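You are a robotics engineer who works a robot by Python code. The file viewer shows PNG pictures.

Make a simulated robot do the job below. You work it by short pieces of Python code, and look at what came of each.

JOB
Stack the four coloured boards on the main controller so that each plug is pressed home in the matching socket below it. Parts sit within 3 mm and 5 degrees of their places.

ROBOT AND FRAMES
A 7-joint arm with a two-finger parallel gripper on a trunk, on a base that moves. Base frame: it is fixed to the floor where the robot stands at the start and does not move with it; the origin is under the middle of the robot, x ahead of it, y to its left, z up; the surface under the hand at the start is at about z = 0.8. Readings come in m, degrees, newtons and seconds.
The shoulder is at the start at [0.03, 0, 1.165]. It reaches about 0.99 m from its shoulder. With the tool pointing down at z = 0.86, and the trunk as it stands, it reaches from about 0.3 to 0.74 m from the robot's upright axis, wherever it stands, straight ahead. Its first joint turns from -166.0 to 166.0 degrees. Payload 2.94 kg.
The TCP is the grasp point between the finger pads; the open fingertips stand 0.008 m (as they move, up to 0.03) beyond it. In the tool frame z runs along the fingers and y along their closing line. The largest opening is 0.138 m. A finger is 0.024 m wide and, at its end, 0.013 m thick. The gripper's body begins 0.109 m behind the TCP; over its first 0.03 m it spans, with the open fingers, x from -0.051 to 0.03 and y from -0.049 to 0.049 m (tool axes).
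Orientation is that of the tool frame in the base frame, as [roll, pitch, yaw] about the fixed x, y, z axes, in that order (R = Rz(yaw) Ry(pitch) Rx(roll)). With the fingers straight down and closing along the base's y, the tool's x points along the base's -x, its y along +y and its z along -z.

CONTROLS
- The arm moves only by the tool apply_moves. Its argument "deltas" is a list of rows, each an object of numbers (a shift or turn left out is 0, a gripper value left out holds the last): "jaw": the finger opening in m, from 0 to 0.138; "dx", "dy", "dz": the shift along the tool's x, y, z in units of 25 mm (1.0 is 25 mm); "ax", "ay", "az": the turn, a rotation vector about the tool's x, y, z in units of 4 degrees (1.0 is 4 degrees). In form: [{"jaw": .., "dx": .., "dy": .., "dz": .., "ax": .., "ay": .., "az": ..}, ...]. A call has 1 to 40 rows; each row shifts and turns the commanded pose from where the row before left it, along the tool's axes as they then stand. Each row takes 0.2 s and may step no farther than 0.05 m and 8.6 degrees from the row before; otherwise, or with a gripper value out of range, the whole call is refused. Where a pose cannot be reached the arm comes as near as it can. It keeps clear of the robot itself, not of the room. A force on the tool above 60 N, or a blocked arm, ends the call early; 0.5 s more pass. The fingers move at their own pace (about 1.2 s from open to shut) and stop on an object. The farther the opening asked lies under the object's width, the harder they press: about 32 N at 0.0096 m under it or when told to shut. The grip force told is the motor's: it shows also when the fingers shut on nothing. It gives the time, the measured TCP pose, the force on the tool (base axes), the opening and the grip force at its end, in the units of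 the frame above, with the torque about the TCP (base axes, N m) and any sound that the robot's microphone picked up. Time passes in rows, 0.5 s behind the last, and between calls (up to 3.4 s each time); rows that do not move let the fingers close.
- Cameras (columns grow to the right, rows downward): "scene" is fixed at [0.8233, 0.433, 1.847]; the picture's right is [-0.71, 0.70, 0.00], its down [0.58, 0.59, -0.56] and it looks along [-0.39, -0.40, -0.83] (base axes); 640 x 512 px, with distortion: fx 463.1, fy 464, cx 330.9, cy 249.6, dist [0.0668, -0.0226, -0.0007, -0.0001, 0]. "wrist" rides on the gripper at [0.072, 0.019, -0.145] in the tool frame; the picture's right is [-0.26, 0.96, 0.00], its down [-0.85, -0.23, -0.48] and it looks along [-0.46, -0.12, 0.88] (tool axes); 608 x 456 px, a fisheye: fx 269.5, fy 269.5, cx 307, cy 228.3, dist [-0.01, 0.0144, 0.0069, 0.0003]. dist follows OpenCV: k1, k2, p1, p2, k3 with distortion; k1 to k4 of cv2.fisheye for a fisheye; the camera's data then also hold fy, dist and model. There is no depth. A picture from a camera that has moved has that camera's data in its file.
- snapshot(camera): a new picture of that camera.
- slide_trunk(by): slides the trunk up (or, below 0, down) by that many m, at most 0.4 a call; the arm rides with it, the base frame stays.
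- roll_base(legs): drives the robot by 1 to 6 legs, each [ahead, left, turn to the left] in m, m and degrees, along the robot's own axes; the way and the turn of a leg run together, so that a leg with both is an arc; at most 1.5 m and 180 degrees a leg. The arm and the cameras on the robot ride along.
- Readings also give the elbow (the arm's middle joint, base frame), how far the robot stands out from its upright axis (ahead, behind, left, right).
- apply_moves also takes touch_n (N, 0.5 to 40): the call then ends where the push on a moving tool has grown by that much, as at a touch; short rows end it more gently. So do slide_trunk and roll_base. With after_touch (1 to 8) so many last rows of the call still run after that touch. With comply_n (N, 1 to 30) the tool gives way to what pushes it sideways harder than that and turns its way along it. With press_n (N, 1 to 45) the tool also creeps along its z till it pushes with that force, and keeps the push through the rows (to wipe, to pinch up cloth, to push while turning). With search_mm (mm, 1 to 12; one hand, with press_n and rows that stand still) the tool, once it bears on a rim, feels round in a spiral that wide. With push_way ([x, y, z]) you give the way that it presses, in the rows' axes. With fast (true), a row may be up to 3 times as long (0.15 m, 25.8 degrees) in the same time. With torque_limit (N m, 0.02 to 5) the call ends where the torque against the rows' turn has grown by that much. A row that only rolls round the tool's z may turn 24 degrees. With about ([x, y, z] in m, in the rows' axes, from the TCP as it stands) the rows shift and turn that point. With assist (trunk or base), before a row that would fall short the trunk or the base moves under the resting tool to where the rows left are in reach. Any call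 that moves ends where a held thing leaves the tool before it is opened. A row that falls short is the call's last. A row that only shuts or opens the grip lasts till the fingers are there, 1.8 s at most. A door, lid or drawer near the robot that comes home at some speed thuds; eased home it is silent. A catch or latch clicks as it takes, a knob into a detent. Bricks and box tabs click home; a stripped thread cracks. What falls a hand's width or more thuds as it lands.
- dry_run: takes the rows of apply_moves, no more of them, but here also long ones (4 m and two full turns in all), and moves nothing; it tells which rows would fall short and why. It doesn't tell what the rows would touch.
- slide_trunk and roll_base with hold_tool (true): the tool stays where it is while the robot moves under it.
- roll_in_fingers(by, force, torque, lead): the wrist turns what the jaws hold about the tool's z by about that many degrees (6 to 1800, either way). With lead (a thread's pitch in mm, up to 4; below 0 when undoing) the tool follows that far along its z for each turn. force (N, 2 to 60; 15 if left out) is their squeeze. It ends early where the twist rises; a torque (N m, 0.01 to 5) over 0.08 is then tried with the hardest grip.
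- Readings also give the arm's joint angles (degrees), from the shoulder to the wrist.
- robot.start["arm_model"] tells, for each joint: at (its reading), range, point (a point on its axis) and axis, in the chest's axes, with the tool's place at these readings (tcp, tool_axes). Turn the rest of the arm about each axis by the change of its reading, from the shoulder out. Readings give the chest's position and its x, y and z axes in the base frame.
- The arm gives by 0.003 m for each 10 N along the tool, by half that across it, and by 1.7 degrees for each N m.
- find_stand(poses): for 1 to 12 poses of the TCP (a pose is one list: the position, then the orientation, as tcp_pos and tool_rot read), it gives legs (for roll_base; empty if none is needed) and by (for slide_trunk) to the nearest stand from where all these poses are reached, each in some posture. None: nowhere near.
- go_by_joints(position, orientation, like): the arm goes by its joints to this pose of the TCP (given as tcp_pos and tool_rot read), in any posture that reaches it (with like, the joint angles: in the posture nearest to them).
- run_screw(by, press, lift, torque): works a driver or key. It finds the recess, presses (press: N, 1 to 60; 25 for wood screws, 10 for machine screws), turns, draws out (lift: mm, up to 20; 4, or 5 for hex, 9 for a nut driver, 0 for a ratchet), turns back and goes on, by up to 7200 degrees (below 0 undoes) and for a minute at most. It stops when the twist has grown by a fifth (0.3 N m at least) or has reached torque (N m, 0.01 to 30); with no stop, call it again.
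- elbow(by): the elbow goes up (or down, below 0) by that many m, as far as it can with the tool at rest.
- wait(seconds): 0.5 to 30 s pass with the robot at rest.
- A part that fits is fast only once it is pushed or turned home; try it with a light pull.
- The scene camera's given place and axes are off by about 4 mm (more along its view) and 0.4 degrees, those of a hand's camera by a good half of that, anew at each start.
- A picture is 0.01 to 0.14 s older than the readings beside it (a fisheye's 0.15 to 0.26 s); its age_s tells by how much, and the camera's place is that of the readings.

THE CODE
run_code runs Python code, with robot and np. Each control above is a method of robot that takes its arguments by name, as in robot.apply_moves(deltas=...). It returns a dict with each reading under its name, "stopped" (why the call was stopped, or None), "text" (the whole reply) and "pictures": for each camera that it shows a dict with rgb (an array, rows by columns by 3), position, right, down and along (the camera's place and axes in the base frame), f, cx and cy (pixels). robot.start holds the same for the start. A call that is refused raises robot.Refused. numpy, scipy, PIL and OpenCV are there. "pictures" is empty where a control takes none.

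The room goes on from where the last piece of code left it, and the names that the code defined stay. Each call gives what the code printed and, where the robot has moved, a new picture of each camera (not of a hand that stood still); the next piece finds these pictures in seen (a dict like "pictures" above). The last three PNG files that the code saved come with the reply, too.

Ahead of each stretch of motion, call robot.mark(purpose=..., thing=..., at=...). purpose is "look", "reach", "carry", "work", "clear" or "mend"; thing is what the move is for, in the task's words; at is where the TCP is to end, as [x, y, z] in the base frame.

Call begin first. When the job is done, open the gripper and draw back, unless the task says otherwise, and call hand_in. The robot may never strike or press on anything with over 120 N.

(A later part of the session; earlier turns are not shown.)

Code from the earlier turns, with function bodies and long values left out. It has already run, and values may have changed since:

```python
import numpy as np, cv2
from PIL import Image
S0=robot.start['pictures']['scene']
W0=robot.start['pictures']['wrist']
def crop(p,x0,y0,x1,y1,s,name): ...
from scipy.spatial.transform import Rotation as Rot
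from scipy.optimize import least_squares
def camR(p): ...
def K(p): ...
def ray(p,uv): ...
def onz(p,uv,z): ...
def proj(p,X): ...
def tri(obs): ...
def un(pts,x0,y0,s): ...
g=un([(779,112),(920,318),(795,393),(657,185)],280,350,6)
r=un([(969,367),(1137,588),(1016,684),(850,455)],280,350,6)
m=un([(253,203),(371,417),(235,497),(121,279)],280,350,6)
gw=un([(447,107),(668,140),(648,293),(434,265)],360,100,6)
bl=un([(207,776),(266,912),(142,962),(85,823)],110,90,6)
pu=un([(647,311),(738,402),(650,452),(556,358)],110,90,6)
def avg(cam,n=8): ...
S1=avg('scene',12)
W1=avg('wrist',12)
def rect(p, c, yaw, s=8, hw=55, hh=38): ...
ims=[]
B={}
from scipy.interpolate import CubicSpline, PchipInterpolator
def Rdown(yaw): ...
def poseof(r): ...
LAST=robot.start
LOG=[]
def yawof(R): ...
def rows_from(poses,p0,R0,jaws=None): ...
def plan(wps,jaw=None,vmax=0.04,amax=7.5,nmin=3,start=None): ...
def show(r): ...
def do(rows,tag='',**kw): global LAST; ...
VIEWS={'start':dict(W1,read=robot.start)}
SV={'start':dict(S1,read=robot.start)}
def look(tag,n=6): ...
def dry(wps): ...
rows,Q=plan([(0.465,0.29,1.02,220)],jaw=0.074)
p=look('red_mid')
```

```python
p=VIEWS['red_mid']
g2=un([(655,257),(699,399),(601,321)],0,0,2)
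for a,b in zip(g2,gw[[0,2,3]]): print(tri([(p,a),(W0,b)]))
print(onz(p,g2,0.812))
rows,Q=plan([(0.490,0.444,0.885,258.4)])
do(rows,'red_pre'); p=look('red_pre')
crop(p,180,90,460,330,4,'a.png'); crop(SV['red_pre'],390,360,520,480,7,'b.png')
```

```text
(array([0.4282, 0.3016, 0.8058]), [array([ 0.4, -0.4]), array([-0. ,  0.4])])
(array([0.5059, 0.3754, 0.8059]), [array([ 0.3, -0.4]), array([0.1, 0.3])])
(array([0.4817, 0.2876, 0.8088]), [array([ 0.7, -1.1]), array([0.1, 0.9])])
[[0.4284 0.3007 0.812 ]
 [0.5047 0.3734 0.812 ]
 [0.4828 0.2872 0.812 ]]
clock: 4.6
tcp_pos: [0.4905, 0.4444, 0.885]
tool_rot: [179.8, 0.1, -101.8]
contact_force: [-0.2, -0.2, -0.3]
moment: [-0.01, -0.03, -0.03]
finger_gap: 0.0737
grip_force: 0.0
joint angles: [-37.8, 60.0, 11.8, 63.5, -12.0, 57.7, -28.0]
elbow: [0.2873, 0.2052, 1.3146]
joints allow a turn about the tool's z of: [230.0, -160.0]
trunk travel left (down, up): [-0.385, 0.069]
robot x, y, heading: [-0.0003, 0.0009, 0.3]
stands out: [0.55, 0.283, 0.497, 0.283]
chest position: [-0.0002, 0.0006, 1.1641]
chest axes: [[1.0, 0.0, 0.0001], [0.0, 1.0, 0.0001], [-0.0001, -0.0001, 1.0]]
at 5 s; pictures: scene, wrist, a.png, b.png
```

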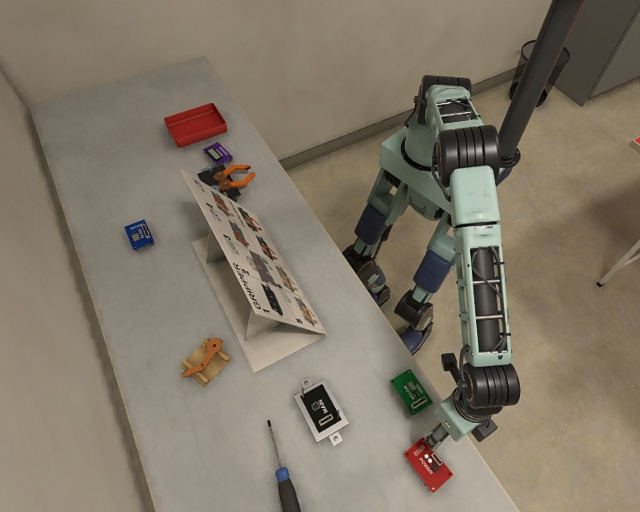

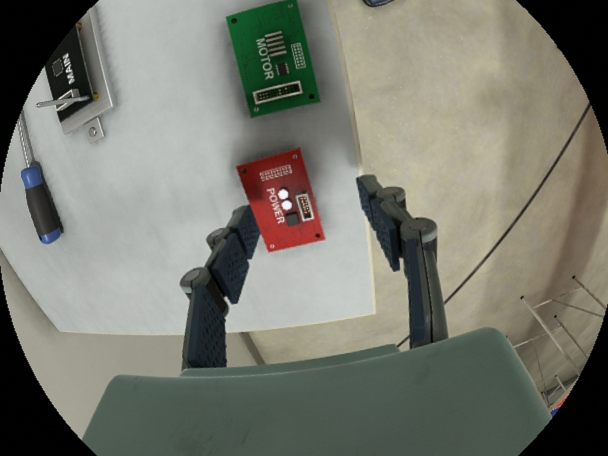

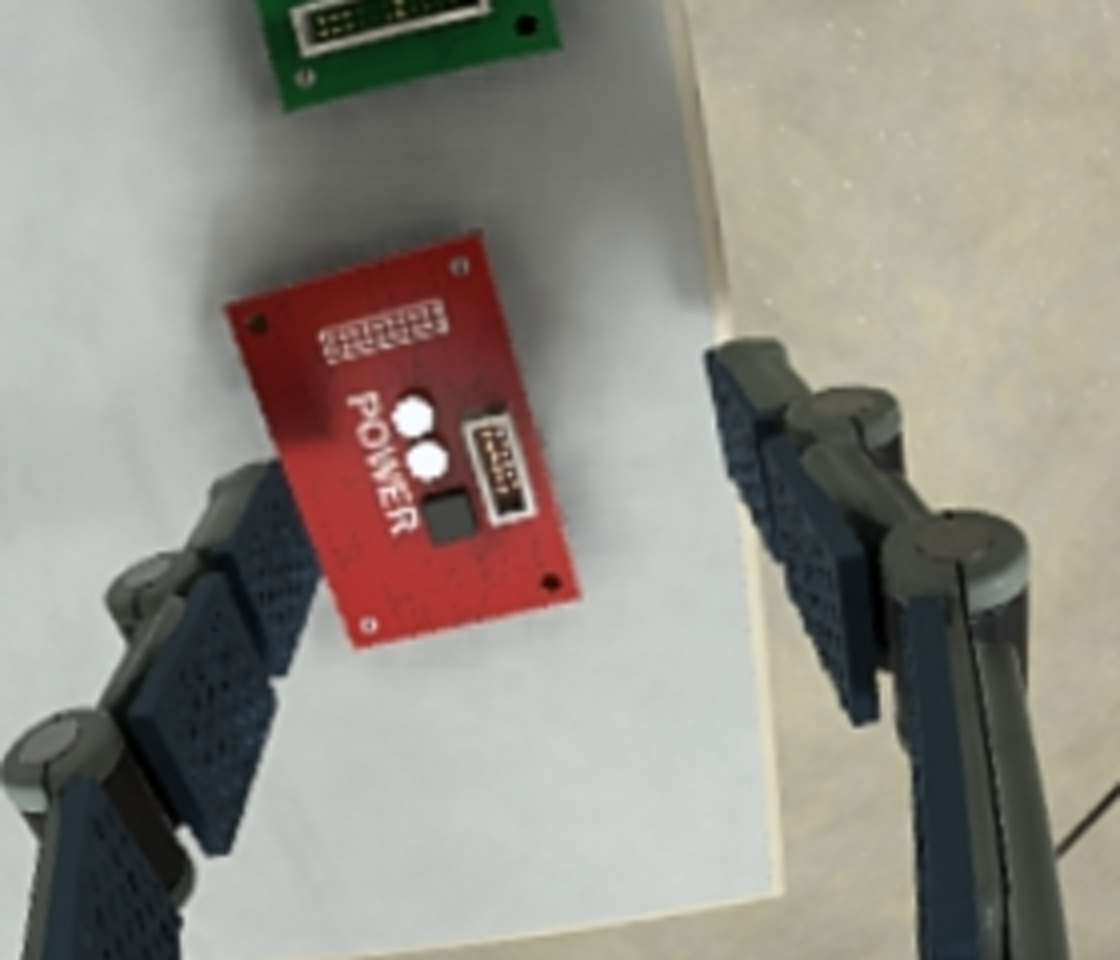

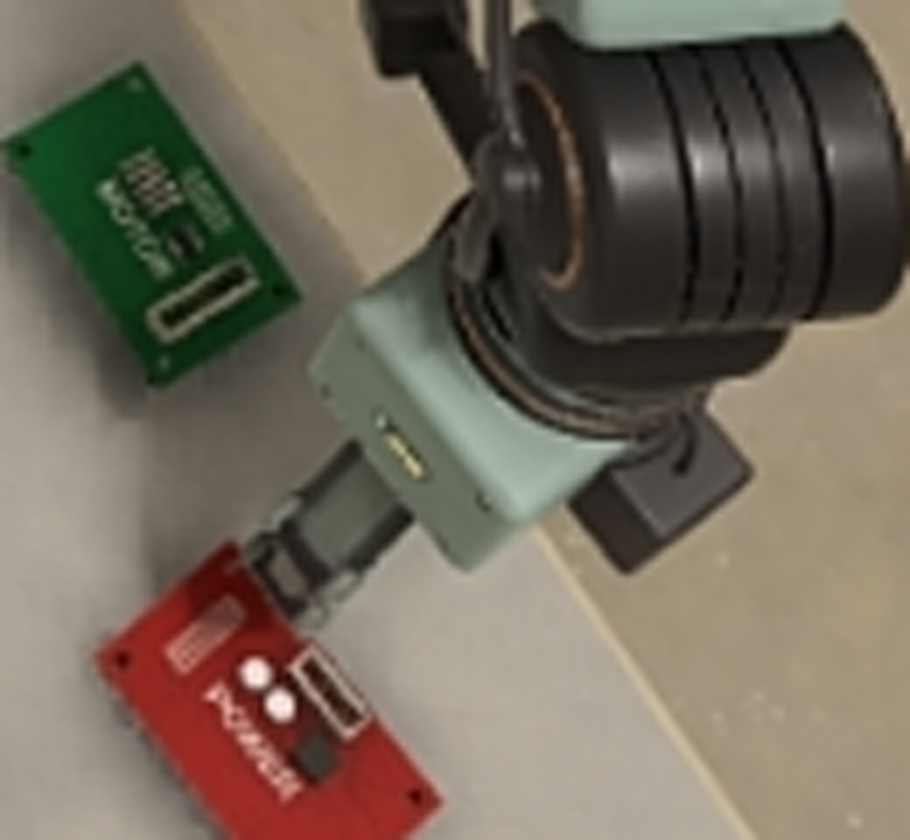

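```python
p=VIEWS['red_pre']; s=SV['red_pre']
rw2=un([(482,230),(581,600),(355,649),(223,305)],180,90,4)
X=onz(p,rw2,0.812);print(X,X.mean(0),np.linalg.norm(X-np.roll(X,-1,0),axis=1))
rs2=un([(232,541),(443,803),(95,657)],390,360,7)
print(onz(s,rs2,0.812))
for a,b in zip(rs2,rw2[[0,1,3]]): print(tri([(s,a),(p,b)]))
print({k:v for k,v in p.items() if k not in('rgb','rgbf','read')})
crop(s,370,340,530,510,6,'b.png'); crop(p,0,0,608,456,2,'a.png');crop(p,0,0,150,160,7,'c.png')
```

```text
[[0.4811 0.4126 0.812 ]
 [0.5004 0.4998 0.812 ]
 [0.5548 0.4875 0.812 ]
 [0.5365 0.4008 0.812 ]] [0.5182 0.4502 0.812 ] [0.0892 0.0558 0.0887 0.0567]
[[0.5295 0.4099 0.812 ]
 [0.5414 0.4958 0.812 ]
 [0.5833 0.4018 0.812 ]]
(array([0.4965, 0.4181, 0.7143]), [array([5. , 1.8]), array([-7.8, -5.9])])
(array([0.5186, 0.5088, 0.7736]), [array([ 7.8, -0.4]), array([-13.7,  -5.1])])
(array([0.5649, 0.4042, 0.7372]), [array([2. , 1.3]), array([-2.9, -3. ])])
{'position': array([0.4574, 0.3772, 1.0283]), 'right': array([-0.8914,  0.4531,  0.0023]), 'down': array([0.3998, 0.784 , 0.4747]), 'along': array([ 0.2133,  0.4241, -0.8801]), 'f': 269.5, 'cx': 307.0, 'cy': 228.3, 'fy': 269.5, 'dist': array([-0.01  ,  0.0144,  0.0069,  0.0003]), 'model': 'fisheye', 'age_s': 0.205}
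at 5 s; pictures: b.png, a.png, c.png
```

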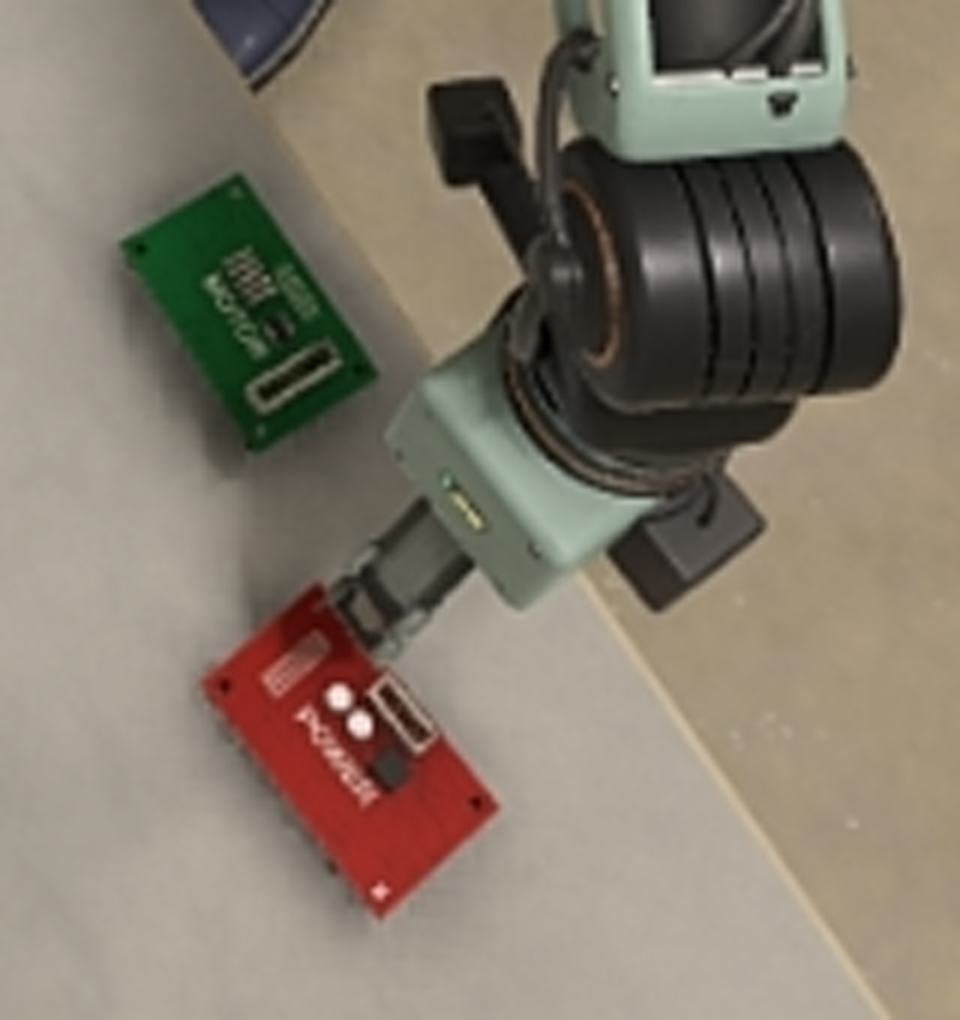

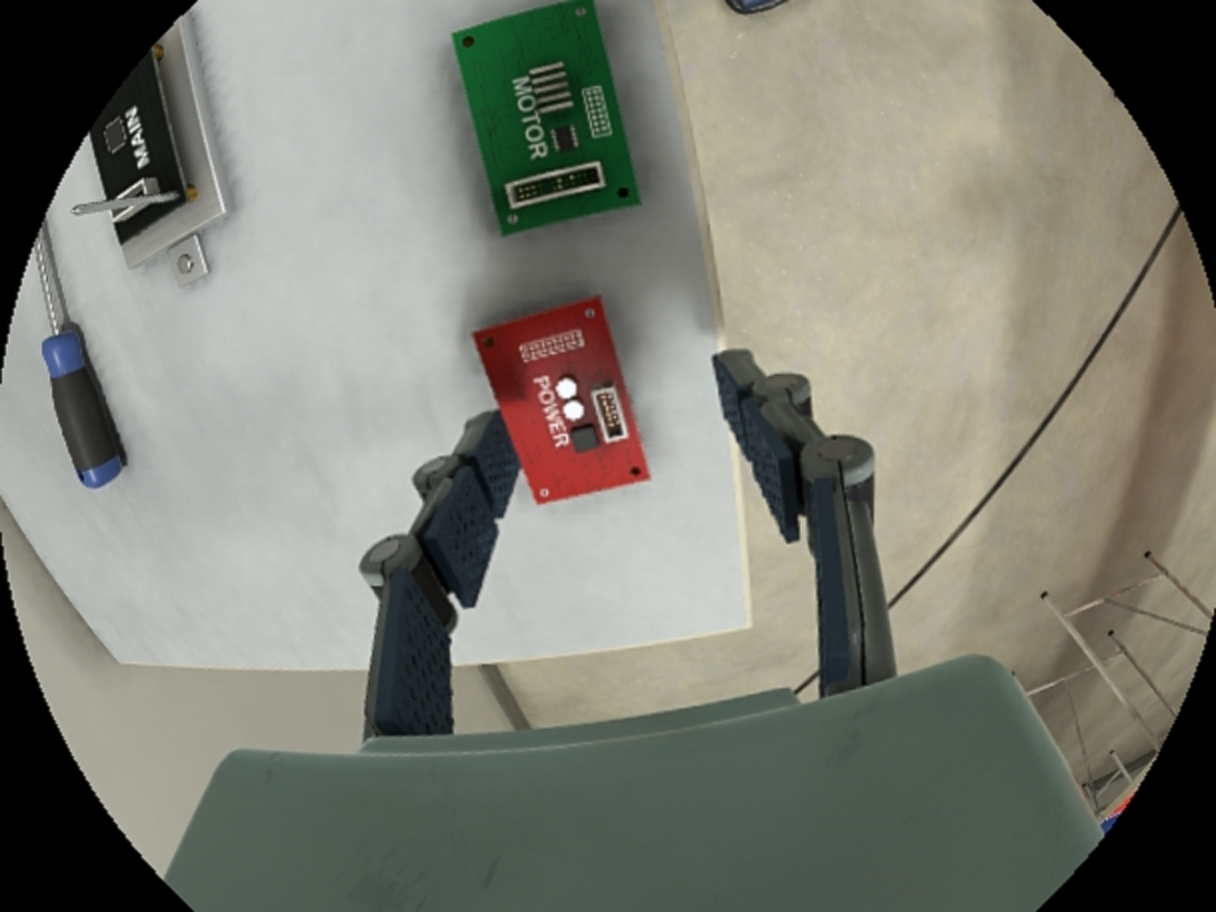

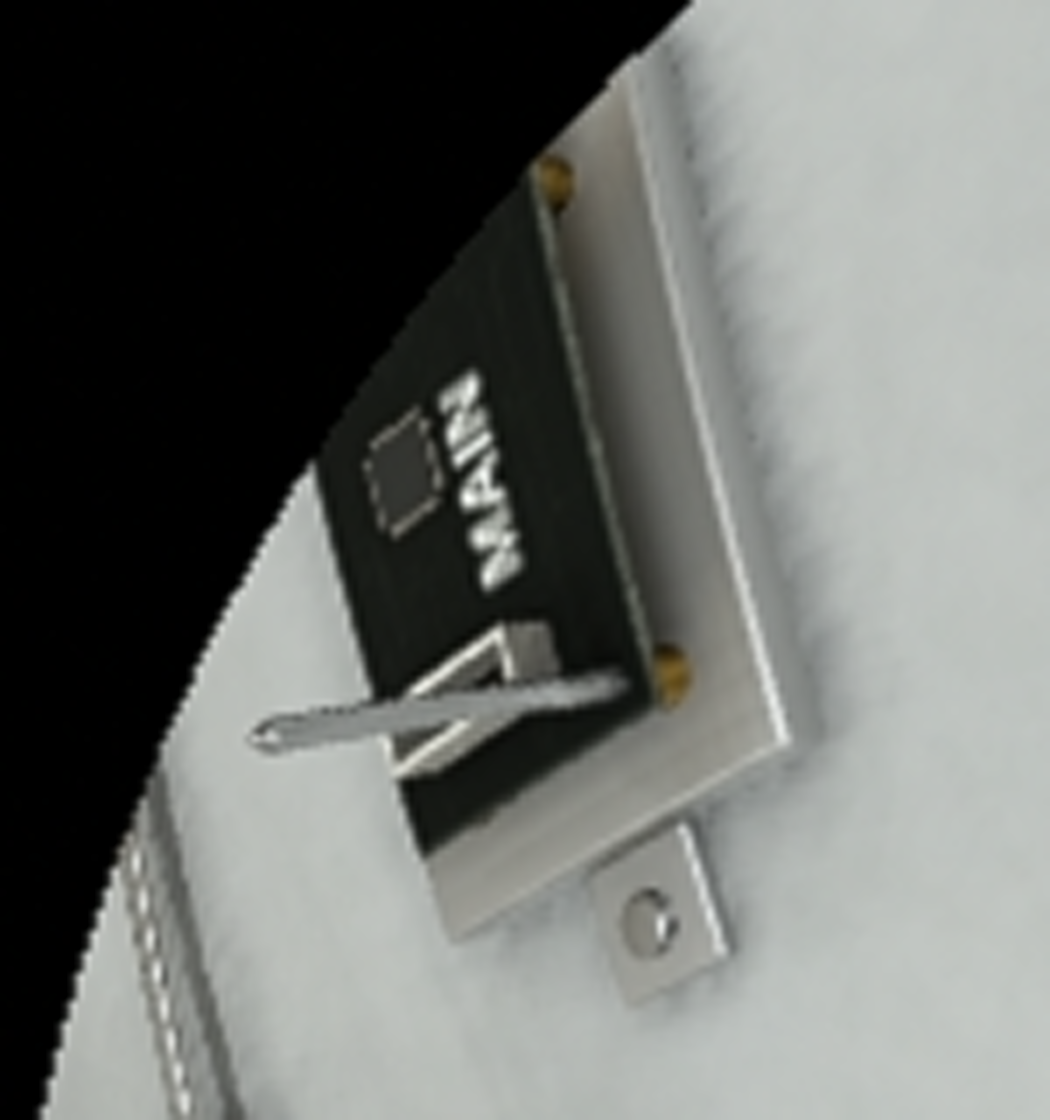

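```python
LAST=robot.wait(seconds=0.5); show(LAST)
p=look('red_pre2'); s=SV['red_pre2']
crop(s,370,340,530,510,6,'b.png'); crop(p,0,0,608,456,2,'a.png')
```

```text
clock: 5.1
tcp_pos: [0.4907, 0.444, 0.8849]
tool_rot: [179.8, 0.2, -101.9]
contact_force: [-0.6, -0.8, -0.8]
mean force: [-0.06, 0.07, -0.26]
moment: [-0.01, 0.03, -0.05]
finger_gap: 0.0737
grip_force: 0.1
joint angles: [-37.7, 59.9, 11.8, 63.7, -12.0, 57.5, -28.0]
elbow: [0.2851, 0.2041, 1.3151]
trunk travel left (down, up): [-0.385, 0.069]
robot x, y, heading: [-0.0003, 0.0009, 0.3]
stands out: [0.55, 0.283, 0.496, 0.283]
chest position: [-0.0001, 0.0007, 1.1641]
chest axes: [[1.0, 0.0, 0.0], [0.0, 1.0, 0.0], [0.0, 0.0, 1.0]]
at 5 s; pictures: scene, wrist, b.png, a.png
```

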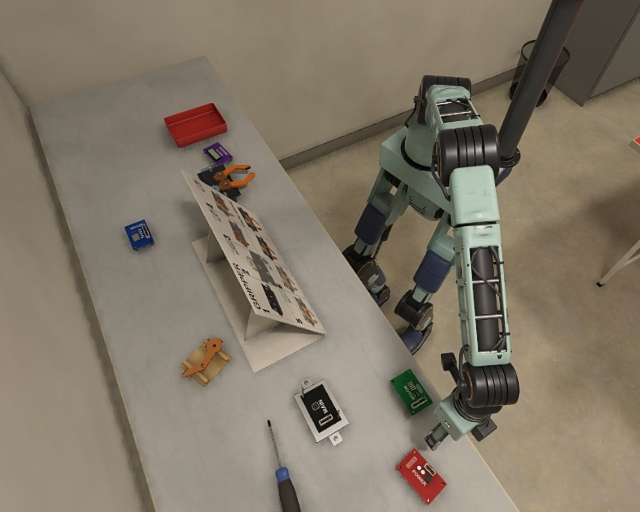

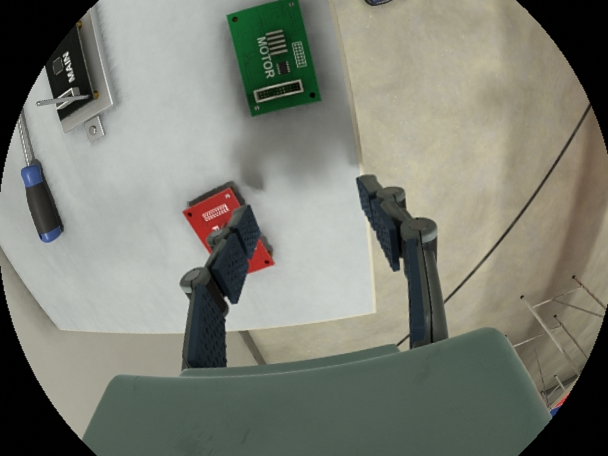

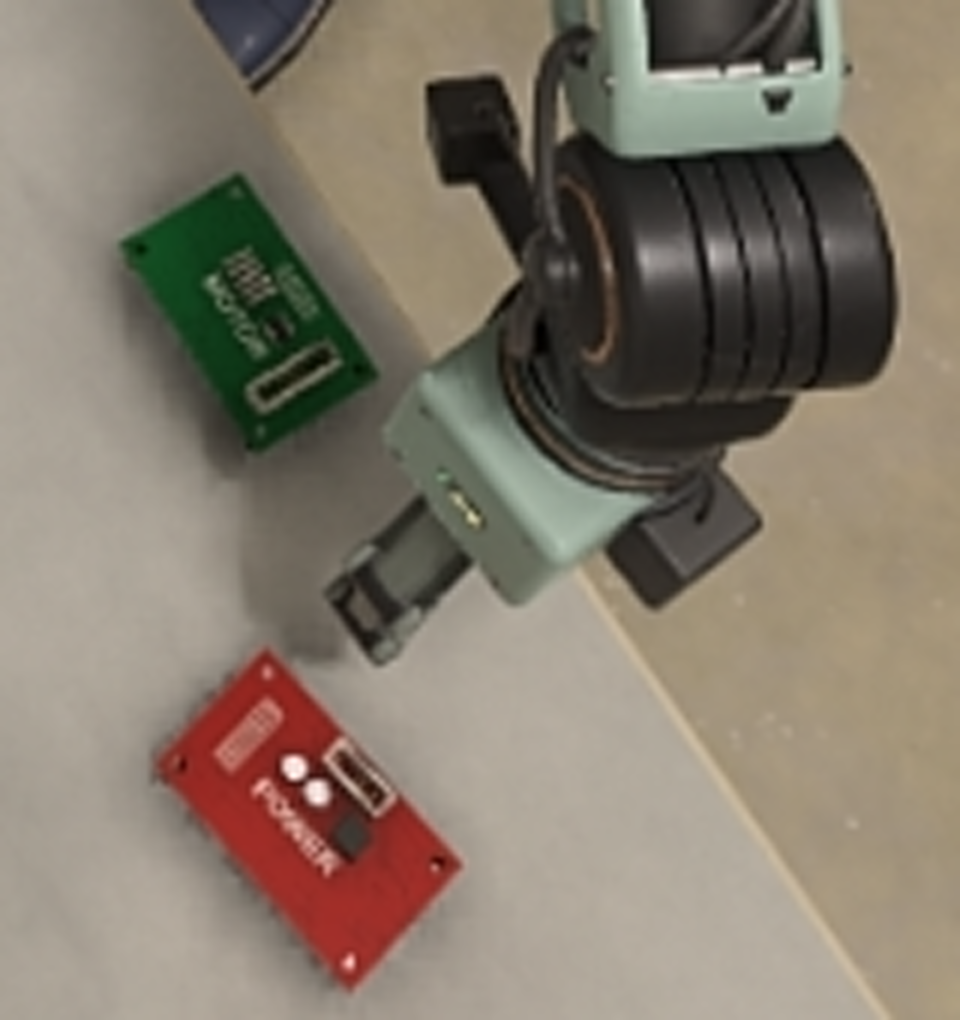

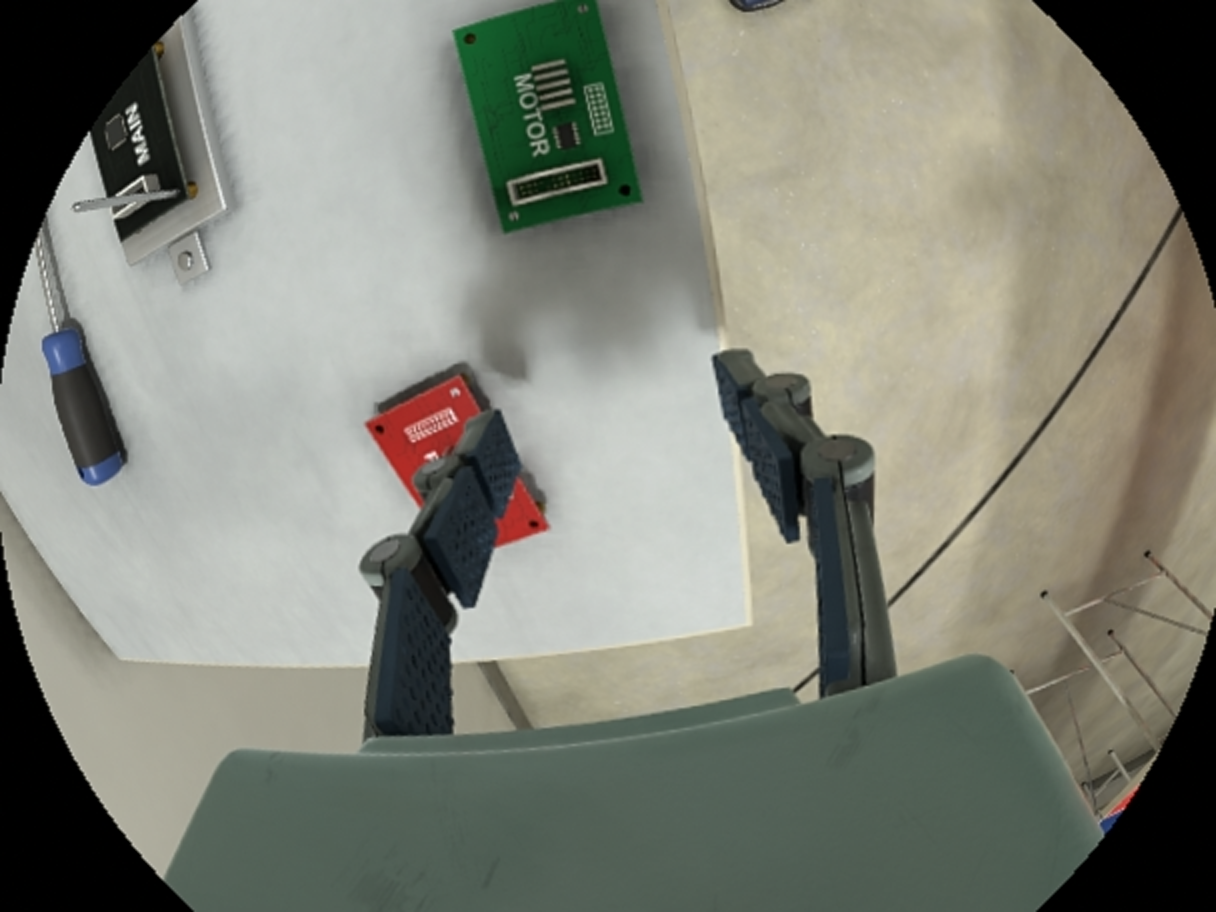

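```python
p0=VIEWS['red_pre2']
p=look('red_pre3'); s=SV['red_pre3']
print(np.abs(p['rgbf']-p0['rgbf']).mean(), {k:v for k,v in p.items() if k not in('rgb','rgbf','read')}, p0['position'],p0['along'])
rw3=un([(461,374),(550,529),(365,424)],0,0,2)
X=onz(p,rw3,0.812);print(X,(X[1]+X[2])/2,np.linalg.norm(X[1:]-X[0],axis=1),np.degrees(np.arctan2(*(X[0]-X[1])[1::-1])))
rs3=un([(266,648),(463,864),(351,991),(155,764)],370,340,6)
X=onz(s,rs3,0.812);print(X,X.mean(0),np.degrees(np.arctan2(*(X[0]-X[1]+X[3]-X[2])[1::-1])))
# camera in the tool frame
def cam_in_tool(p):
    t,R=poseof(p['read']); return R.inv().apply(np.array(p['position'])-t), R.inv().as_matrix()@camR(p)
for k,v in VIEWS.items(): a,b=cam_in_tool(v); print(k,a,b.T.ravel())
a,b=cam_in_tool(VIEWS['start'])
TC=dict(W0,position=a,right=b[:,0],down=b[:,1],along=b[:,2])
crop(VIEWS['red_mid'],195,190,285,280,10,'a.png'); crop(p,340,160,430,250,10,'b.png')
print(dry([(0.587,0.455,0.87,267),(0.587,0.455,0.83,267)]))
```

```text
1.2336566299245921 {'position': array([0.4578, 0.3765, 1.0303]), 'right': array([-0.8906,  0.4549,  0.0021]), 'down': array([0.4005, 0.7819, 0.4779]), 'along': array([ 0.2157,  0.4265, -0.8785]), 'f': 269.5, 'cx': 307.0, 'cy': 228.3, 'fy': 269.5, 'dist': array([-0.01  ,  0.0144,  0.0069,  0.0003]), 'model': 'fisheye', 'age_s': 0.214} [0.4578 0.3765 1.0303] [ 0.2157  0.4265 -0.8785]
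[[0.5526 0.4147 0.812 ]
 [0.559  0.5044 0.812 ]
 [0.6099 0.4117 0.812 ]] [0.5844 0.458  0.812 ] [0.0899 0.0574] -94.10790832491591
[[0.5589 0.4102 0.812 ]
 [0.5634 0.4972 0.812 ]
 [0.6186 0.494  0.812 ]
 [0.6137 0.407  0.812 ]] [0.5887 0.4521 0.812 ] -93.11414947058563
start [ 0.0708  0.0183 -0.1454] [-0.2634  0.9647  0.0015 -0.8493 -0.2311 -0.4747 -0.4576 -0.1263  0.8801]
red_mid [ 0.0712  0.0191 -0.1457] [-0.2629  0.9649  0.0005 -0.8478 -0.2308 -0.4772 -0.4603 -0.1258  0.8787]
red_pre [ 0.0723  0.0192 -0.1434] [-0.2612  0.9652  0.0015 -0.85   -0.2294 -0.474  -0.4572 -0.1251  0.8805]
red_pre2 [ 0.0723  0.0188 -0.1456] [-0.2615  0.9653  0.0022 -0.8493 -0.229  -0.4757 -0.4587 -0.1262  0.8797]
red_pre3 [ 0.0723  0.0188 -0.1456] [-0.2615  0.9653  0.0022 -0.8493 -0.229  -0.4757 -0.4587 -0.1262  0.8797]
would fall short: row 1, 2 (row 1: the arm is stretched; short by 0.006 m and 1.0 degrees; no clear posture reaches the last pose from here; it does with the base 0.1 m ahead and 0.0 to the left; it does with the tool turned by [10.0, -11.0, 0.0] degrees about the base axes; with assist the robot looks for a place from which the rows are in reach)
at 5 s; pictures: scene, wrist, a.png, b.png
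```

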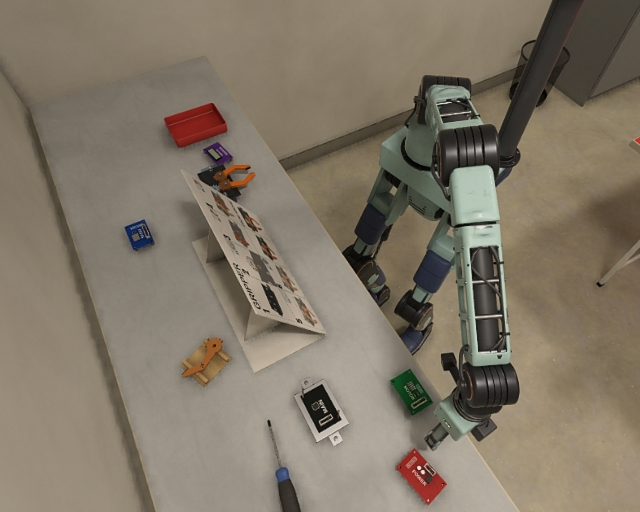

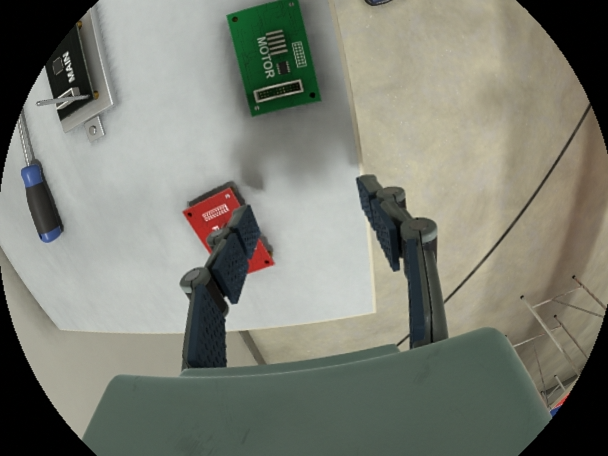

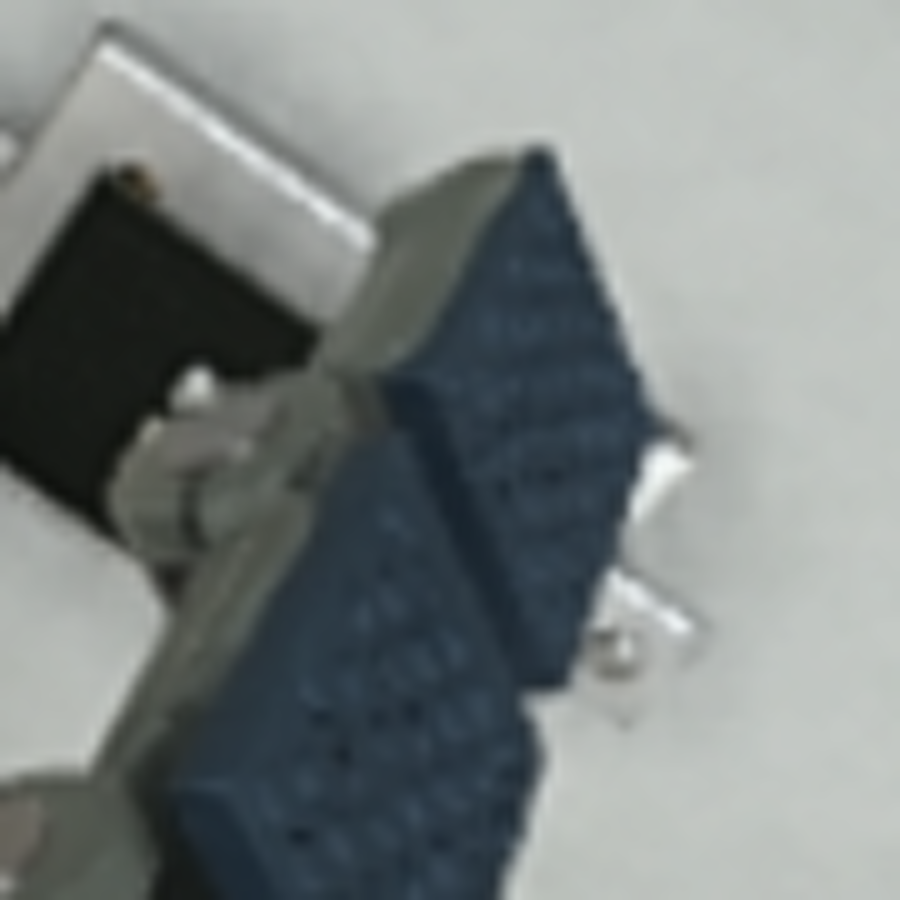

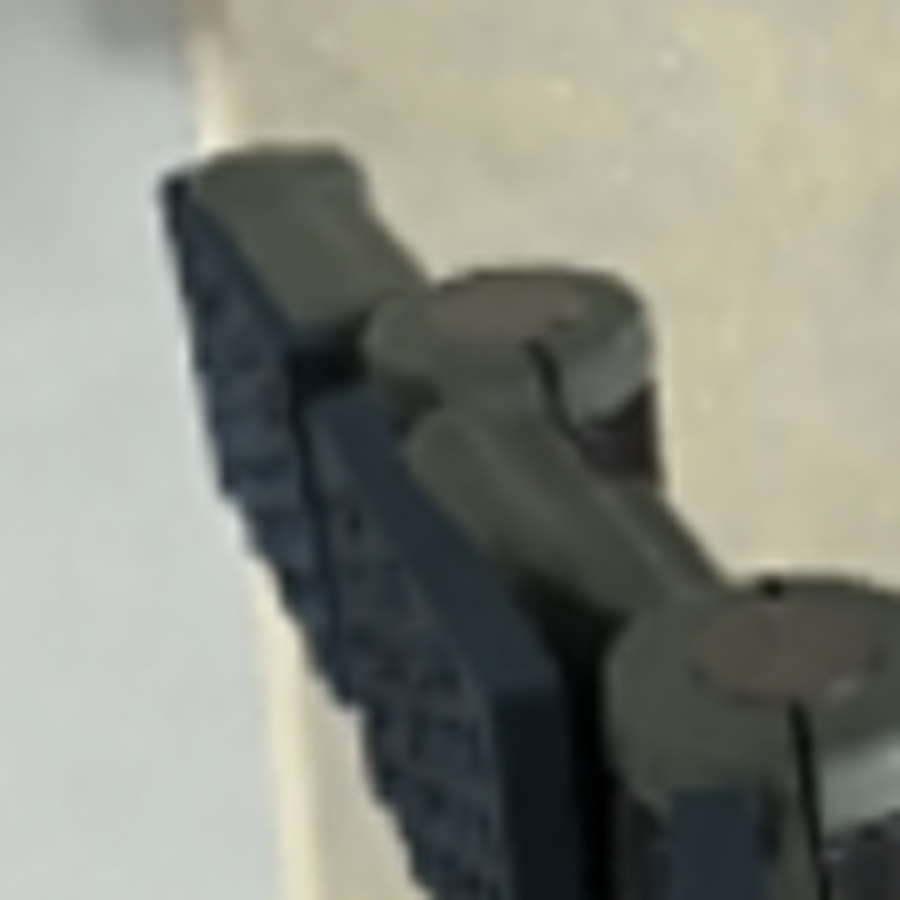

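```python
TC=dict(W0,position=np.array([0.072,0.019,-0.145]))
b=np.mean([cam_in_tool(v)[1] for v in VIEWS.values()],0); b=Rot.from_matrix(b).as_matrix()
TC.update(right=b[:,0],down=b[:,1],along=b[:,2])
fl=un([(549,146),(655,420)],195,190,10); fr=un([(158,183),(222,490)],340,160,10)
for z in (0.015,0.02,0.025,0.03):
    X=onz(TC,np.r_[fl,fr],z); print(z,X[:,:2].ravel()*1000,(X[2:,1]-X[:2,1])*1000)
fo=un([(403,457),(428,512),(822,354),(826,415)],0,0,2)
for z in (0.0,0.004,0.008,0.012):
    X=onz(TC,fo,z); print('open',z,X[:,:2].ravel()*1000,(X[2:,1]-X[:2,1])*1000)
rows,Q=plan([(0.583,0.434,0.868,266.3)])
print(robot.dry_run(deltas=rows)['text'])
print(dry([(0.583,0.434,0.868,266.3),(0.583,0.434,0.825,266.3)]))
print(dry([(0.586,0.437,0.868,266.3),(0.586,0.437,0.825,266.3)]))
```

```text
0.015 [ 15.8289 -35.6012  -5.4154 -35.6938  15.3375  34.7077  -6.5401  34.8039] [70.3089 70.4977]
0.02 [ 14.0735 -37.3075  -7.8346 -37.403   13.5668  35.1985  -8.9945  35.2978] [72.506  72.7008]
0.025 [ 12.3182 -39.0138 -10.2538 -39.1122  11.7961  35.6894 -11.4489  35.7917] [74.7032 74.9038]
0.03 [ 10.5628 -40.7201 -12.6731 -40.8214  10.0254  36.1803 -13.9033  36.2855] [76.9003 77.1069]
open 0.0 [ 14.3193 -67.7206  -7.4817 -68.5201  13.7356  66.1468  -6.3838  65.3316] [133.8674 133.8517]
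open 0.004 [ 12.7281 -70.1129  -9.6743 -70.9345  12.1283  67.4474  -8.5461  66.6097] [137.5603 137.5442]
open 0.008 [ 11.1369 -72.5052 -11.8669 -73.3488  10.521   68.748  -10.7084  67.8878] [141.2531 141.2366]
open 0.012 [  9.5457 -74.8975 -14.0595 -75.7631   8.9137  70.0486 -12.8707  69.1659] [144.946  144.9291]
every row is in reach
every row is in reach
every row is in reach
at 5 s; pictures: scene, wrist
```

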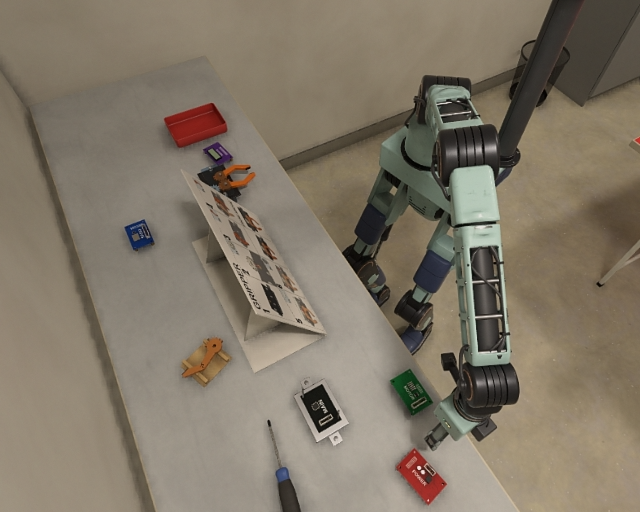

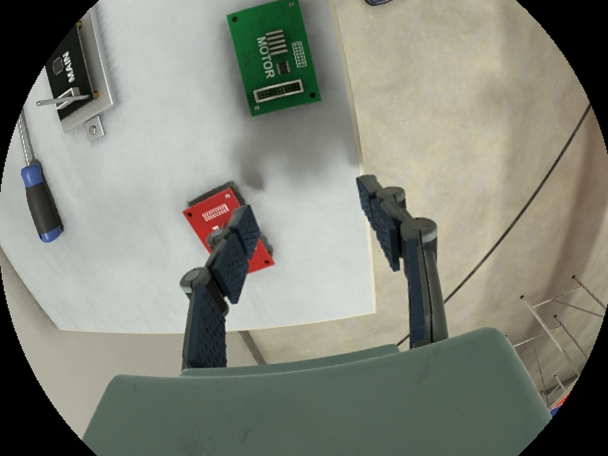

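```python
robot.mark(purpose='reach',thing='red board',at=[0.582,0.437,0.830])
rows,Q=plan([(0.582,0.437,0.862,266.2)])
r=do(rows,'red_pre4')
```

```text
clock: 6.5
tcp_pos: [0.5785, 0.436, 0.8601]
tool_rot: [-180.0, -0.2, -93.9]
contact_force: [-0.5, 0.2, 0.0]
moment: [0.01, -0.02, 0.03]
finger_gap: 0.0737
grip_force: 0.0
joint angles: [-35.1, 78.0, 13.2, 30.4, -13.6, 72.6, -44.1]
elbow: [0.3185, 0.2117, 1.2072]
joints allow a turn about the tool's z of: [220.0, -130.0]
trunk travel left (down, up): [-0.385, 0.069]
robot x, y, heading: [-0.0003, 0.0009, 0.3]
stands out: [0.64, 0.283, 0.489, 0.283]
chest position: [-0.0002, 0.0006, 1.1642]
chest axes: [[1.0, 0.0, 0.0002], [0.0, 1.0, 0.0001], [-0.0002, -0.0001, 1.0]]
at 6 s; pictures: scene, wrist
```

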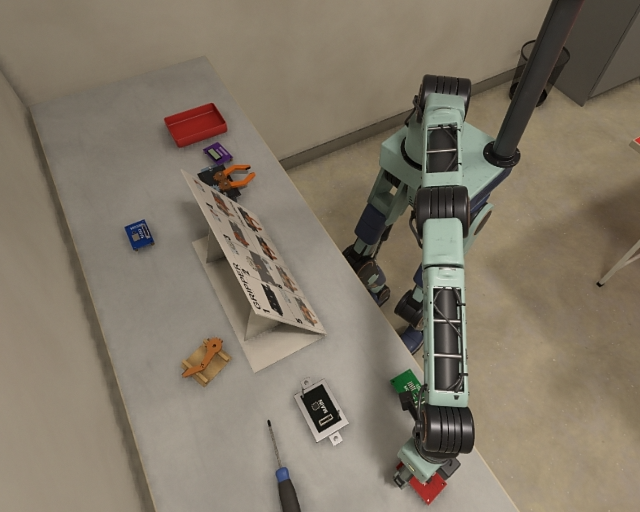

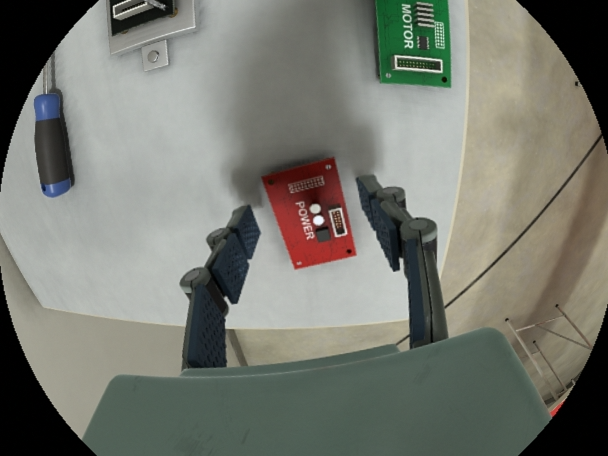

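```python
p=look('red_pre4'); print(cam_in_tool(p)[0], p['position'], r['pictures']['wrist']['position'] if r['pictures'] else None)
crop(p,230,140,400,300,7,'a.png')
```

```text
[ 0.0707  0.018  -0.1462] [0.5558 0.3672 1.0065] None
at 6 s; pictures: a.png
```

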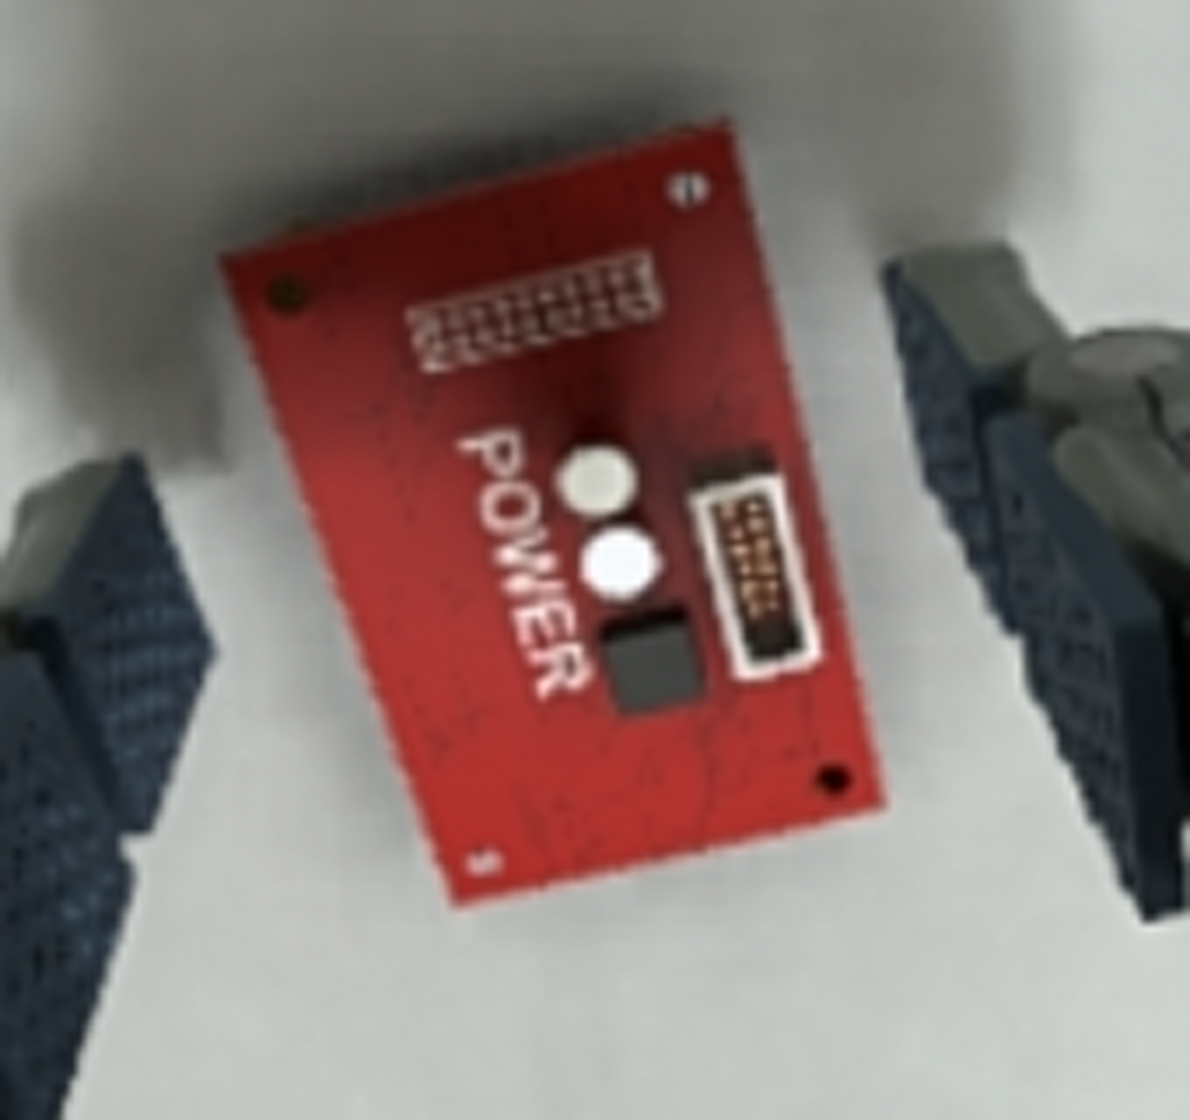

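```python
from scipy.ndimage import map_coordinates, gaussian_filter1d
def samp(img,uv): return np.stack([map_coordinates(img[...,c],[uv[...,1],uv[...,0]],order=3,mode='nearest') for c in range(3)],-1)
def edgepts(p,A,Bq,n=25,w=3.0,lo=0.06,hi=0.94,minc=18):
    t=np.linspace(lo,hi,n)[:,None]; X=A+(Bq-A)*t; uv=proj(p,X); d=proj(p,X+(Bq-A)*0.01)-uv; d/=np.linalg.norm(d,axis=1)[:,None]; nr=np.c_[-d[:,1],d[:,0]]
    s=np.arange(-w-1,w+1.01,0.1)
    G=uv[:,None,None,:]+s[None,:,None,None]*nr[:,None,None,:]+np.array([-1,-.5,0,.5,1])[None,None,:,None]*d[:,None,None,:]
    pr=samp(p['rgbf'],G).mean(2)
    gr=np.linalg.norm(gaussian_filter1d(pr,4,axis=1,order=1),axis=2)*10
    k=np.argmax(gr[:,10:-10],1)+10; c=gr[np.arange(n),k]
    H,W=p['rgb'].shape[:2]
    ok=(c>minc)&(k>10)&(k<len(s)-11)&(uv[:,0]>4)&(uv[:,1]>4)&(uv[:,0]<W-5)&(uv[:,1]<H-5)
    if p['model']=='fisheye': ok&=np.hypot(uv[:,0]-307,uv[:,1]-228)<298
    return (uv+s[k][:,None]*nr)[ok]
def linedist(p,uv,A,Bq,d=None):
    o=np.array(p['position']); n=np.cross(A-o,Bq-o); n/=np.linalg.norm(n); return (ray(p,uv) if d is None else d)@n*p['f']
SG=np.array([[1,-1],[-1,-1],[-1,1],[1,1]])
def corners(c,yaw,L=0.088,W=0.056,tilt=(0,0)):
    R=Rot.from_euler('xyz',[tilt[0],tilt[1],yaw],degrees=True)
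    return np.array(c)+R.apply(np.c_[SG*[L/2,W/2],np.zeros(4)])
def fitboard(ps,x0,free,ws=(5,2.5,2),verbose=True):
    # x = cx,cy,cz,yaw,L,W,roll,pitch
    x=np.array(x0,float); free=list(free)
    C=lambda x: corners(x[:3],x[3],x[4],x[5],x[6:8])
    for w in ws:
        c=C(x); E=[(p,i,edgepts(p,c[i],c[(i+1)%4],w=w)) for p in ps for i in range(4)]; E=[(p,i,e,ray(p,e)) for p,i,e in E if len(e)]
        def res(v):
            y=x.copy(); y[free]=v; c=C(y); return np.concatenate([linedist(p,e,c[i],c[(i+1)%4],d) for p,i,e,d in E])
        o=least_squares(res,x[free],loss='cauchy',f_scale=0.3 if w<3 else 1,x_scale=np.array([1e-3,1e-3,1e-3,1,1e-3,1e-3,1,1])[free]); x[free]=o.x
    if verbose: print('fit',x,'n',len(o.fun),'inl',(np.abs(o.fun)<0.5).sum(),'med',np.median(np.abs(o.fun)).round(3))
    return x
p=VIEWS['red_pre4']
rw4=un([(732,116),(887,807),(452,909),(218,257)],230,140,7); hw4=un([(288,294),(833,779),(688,189),(483,862)],230,140,7)
X=onz(p,rw4,0.812);print(X,X.mean(0),np.linalg.norm(X-np.roll(X,-1,0),axis=1))
x=fitboard([p],[*X.mean(0),-93.5,.088,.056,0,0],[0,1,3,4,5])
print(Rot.from_euler('z',-x[3],degrees=True).apply(onz(p,hw4,x[2])-x[:3])*1000)
xr=fitboard([p],[*X.mean(0),-93.5,.088,.056,0,0],[0,1,2,3])
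print(Rot.from_euler('z',-xr[3],degrees=True).apply(onz(p,hw4,xr[2])-xr[:3])*1000)
fitboard([p],xr,[0,1,2,3,6,7])
fitboard([p,VIEWS['red_pre3']],xr,[0,1,2,3,4,5])
xg=[0.467,0.336,0.812,-104.5,.088,.056,0,0]
for k in ('start','red_mid','red_pre3','red_pre4'): fitboard([VIEWS[k]],xg,[0,1,3,5])
fitboard([VIEWS[k] for k in ('red_pre3','red_pre4')],xg,[0,1,2,3,4,5]);
```

```text
[[0.5513 0.4158 0.812 ]
 [0.5574 0.5054 0.812 ]
 [0.6145 0.5022 0.812 ]
 [0.6083 0.4124 0.812 ]] [0.5829 0.459  0.812 ] [0.0898 0.0571 0.09   0.0571]
fit [  0.583    0.4593   0.812  -93.7453   0.0888   0.0566   0.       0.    ] n 83 inl 80 med 0.116
[[ 38.9631  22.3469   0.    ]
 [-38.2661 -22.591    0.    ]
 [ 38.865  -22.3242   0.    ]
 [-38.7126  22.6826   0.    ]]
fit [  0.5827   0.4584   0.8139 -93.7629   0.088    0.056    0.       0.    ] n 84 inl 80 med 0.107
[[ 38.5296  22.1445   0.    ]
 [-37.9373 -22.3813   0.    ]
 [ 38.4461 -22.0937   0.    ]
 [-38.3932  22.4534   0.    ]]
fit [  0.5827   0.4584   0.8142 -93.7615   0.088    0.056   -0.1548  -0.3345] n 83 inl 80 med 0.099
fit [  0.5824   0.4565   0.8156 -93.6383   0.0894   0.0556   0.       0.    ] n 151 inl 127 med 0.182
fit [   0.4622    0.3267    0.812  -105.0272    0.088     0.0554    0.        0.    ] n 95 inl 71 med 0.092
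fit [   0.466     0.332     0.812  -104.8583    0.088     0.056     0.        0.    ] n 83 inl 74 med 0.087
fit [   0.4659    0.3361    0.812  -105.0241    0.088     0.0561    0.        0.    ] n 89 inl 74 med 0.113
fit [   0.4646    0.3378    0.812  -104.979     0.088     0.057     0.        0.    ] n 62 inl 59 med 0.096
fit [   0.4658    0.3368    0.8155 -105.0992    0.0894    0.0555    0.        0.    ] n 143 inl 119 med 0.204
at 6 s; pictures: none, as the robot has not moved
```

```python
Rtc=camR(TC); ptc=np.array(TC['position'])
def toolpose(p):
    R=Rot.from_matrix(camR(p)@Rtc.T); return np.array(p['position'])-R.apply(ptc),R
def grasp_target(x,along,yaw,depth=0.0195):
    # TCP (camera-based) so that the pads' middle is 'along' m along tool x from the board's middle
    R=Rdown(yaw); return x[:3]+R.apply([along-0.002,0.0013,-depth])
t,R=toolpose(p); tg=grasp_target(xr,0.022,xr[3]%360); print(t,yawof(R),tg)
rows,Q=plan([(*tg,xr[3]%360)],start=(t,R),vmax=0.02,jaw=0.070)
print(robot.dry_run(deltas=rows)['text'])
r=do(rows+[dict(),dict(jaw=0.044),dict()],'red_grip')
```

```text
[0.5792 0.4376 0.8614] 266.1663076146193 [0.5801 0.4385 0.8334]
every row is in reach
clock: 8.5
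tcp_pos: [0.5821, 0.4392, 0.8367]
tool_rot: [180.0, -0.2, -93.4]
contact_force: [-0.6, 0.3, 1.8]
mean force: [0.05, -0.13, 0.63]
moment: [0.02, 0.02, -0.01]
finger_gap: 0.0557
grip_force: 32.2
joint angles: [-35.6, 82.4, 13.1, 25.2, -13.7, 73.1, -45.2]
elbow: [0.3203, 0.2175, 1.1787]
joints allow a turn about the tool's z of: [220.0, -130.0]
trunk travel left (down, up): [-0.385, 0.069]
robot x, y, heading: [-0.0003, 0.0009, 0.3]
stands out: [0.632, 0.283, 0.49, 0.283]
chest position: [-0.0003, 0.0006, 1.1642]
chest axes: [[1.0, 0.0, 0.0002], [0.0, 1.0, 0.0001], [-0.0002, -0.0001, 1.0]]
at 9 s; pictures: scene, wrist
```

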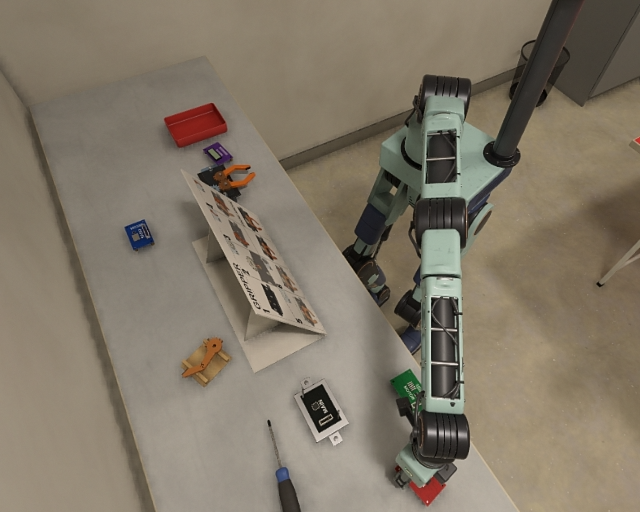

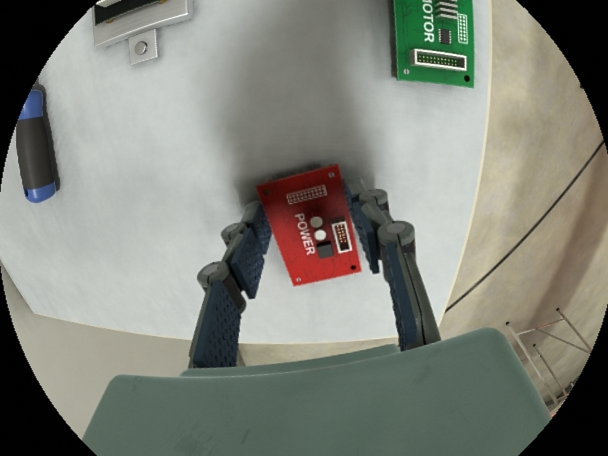

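```python
p=look('red_grip'); print(toolpose(p)[0])
fitboard([p],xr,[0,1,2,3]); xrg=fitboard([p],xr,[0,1,2,3,6,7])
crop(p,225,150,395,310,7,'a.png')
```

```text
[0.5806 0.4378 0.8369]
fit [  0.5834   0.4564   0.8153 -92.8617   0.088    0.056    0.       0.    ] n 80 inl 65 med 0.216
fit [  0.5835   0.457    0.8137 -92.9257   0.088    0.056   -0.3591   1.222 ] n 79 inl 70 med 0.111
at 9 s; pictures: a.png
```

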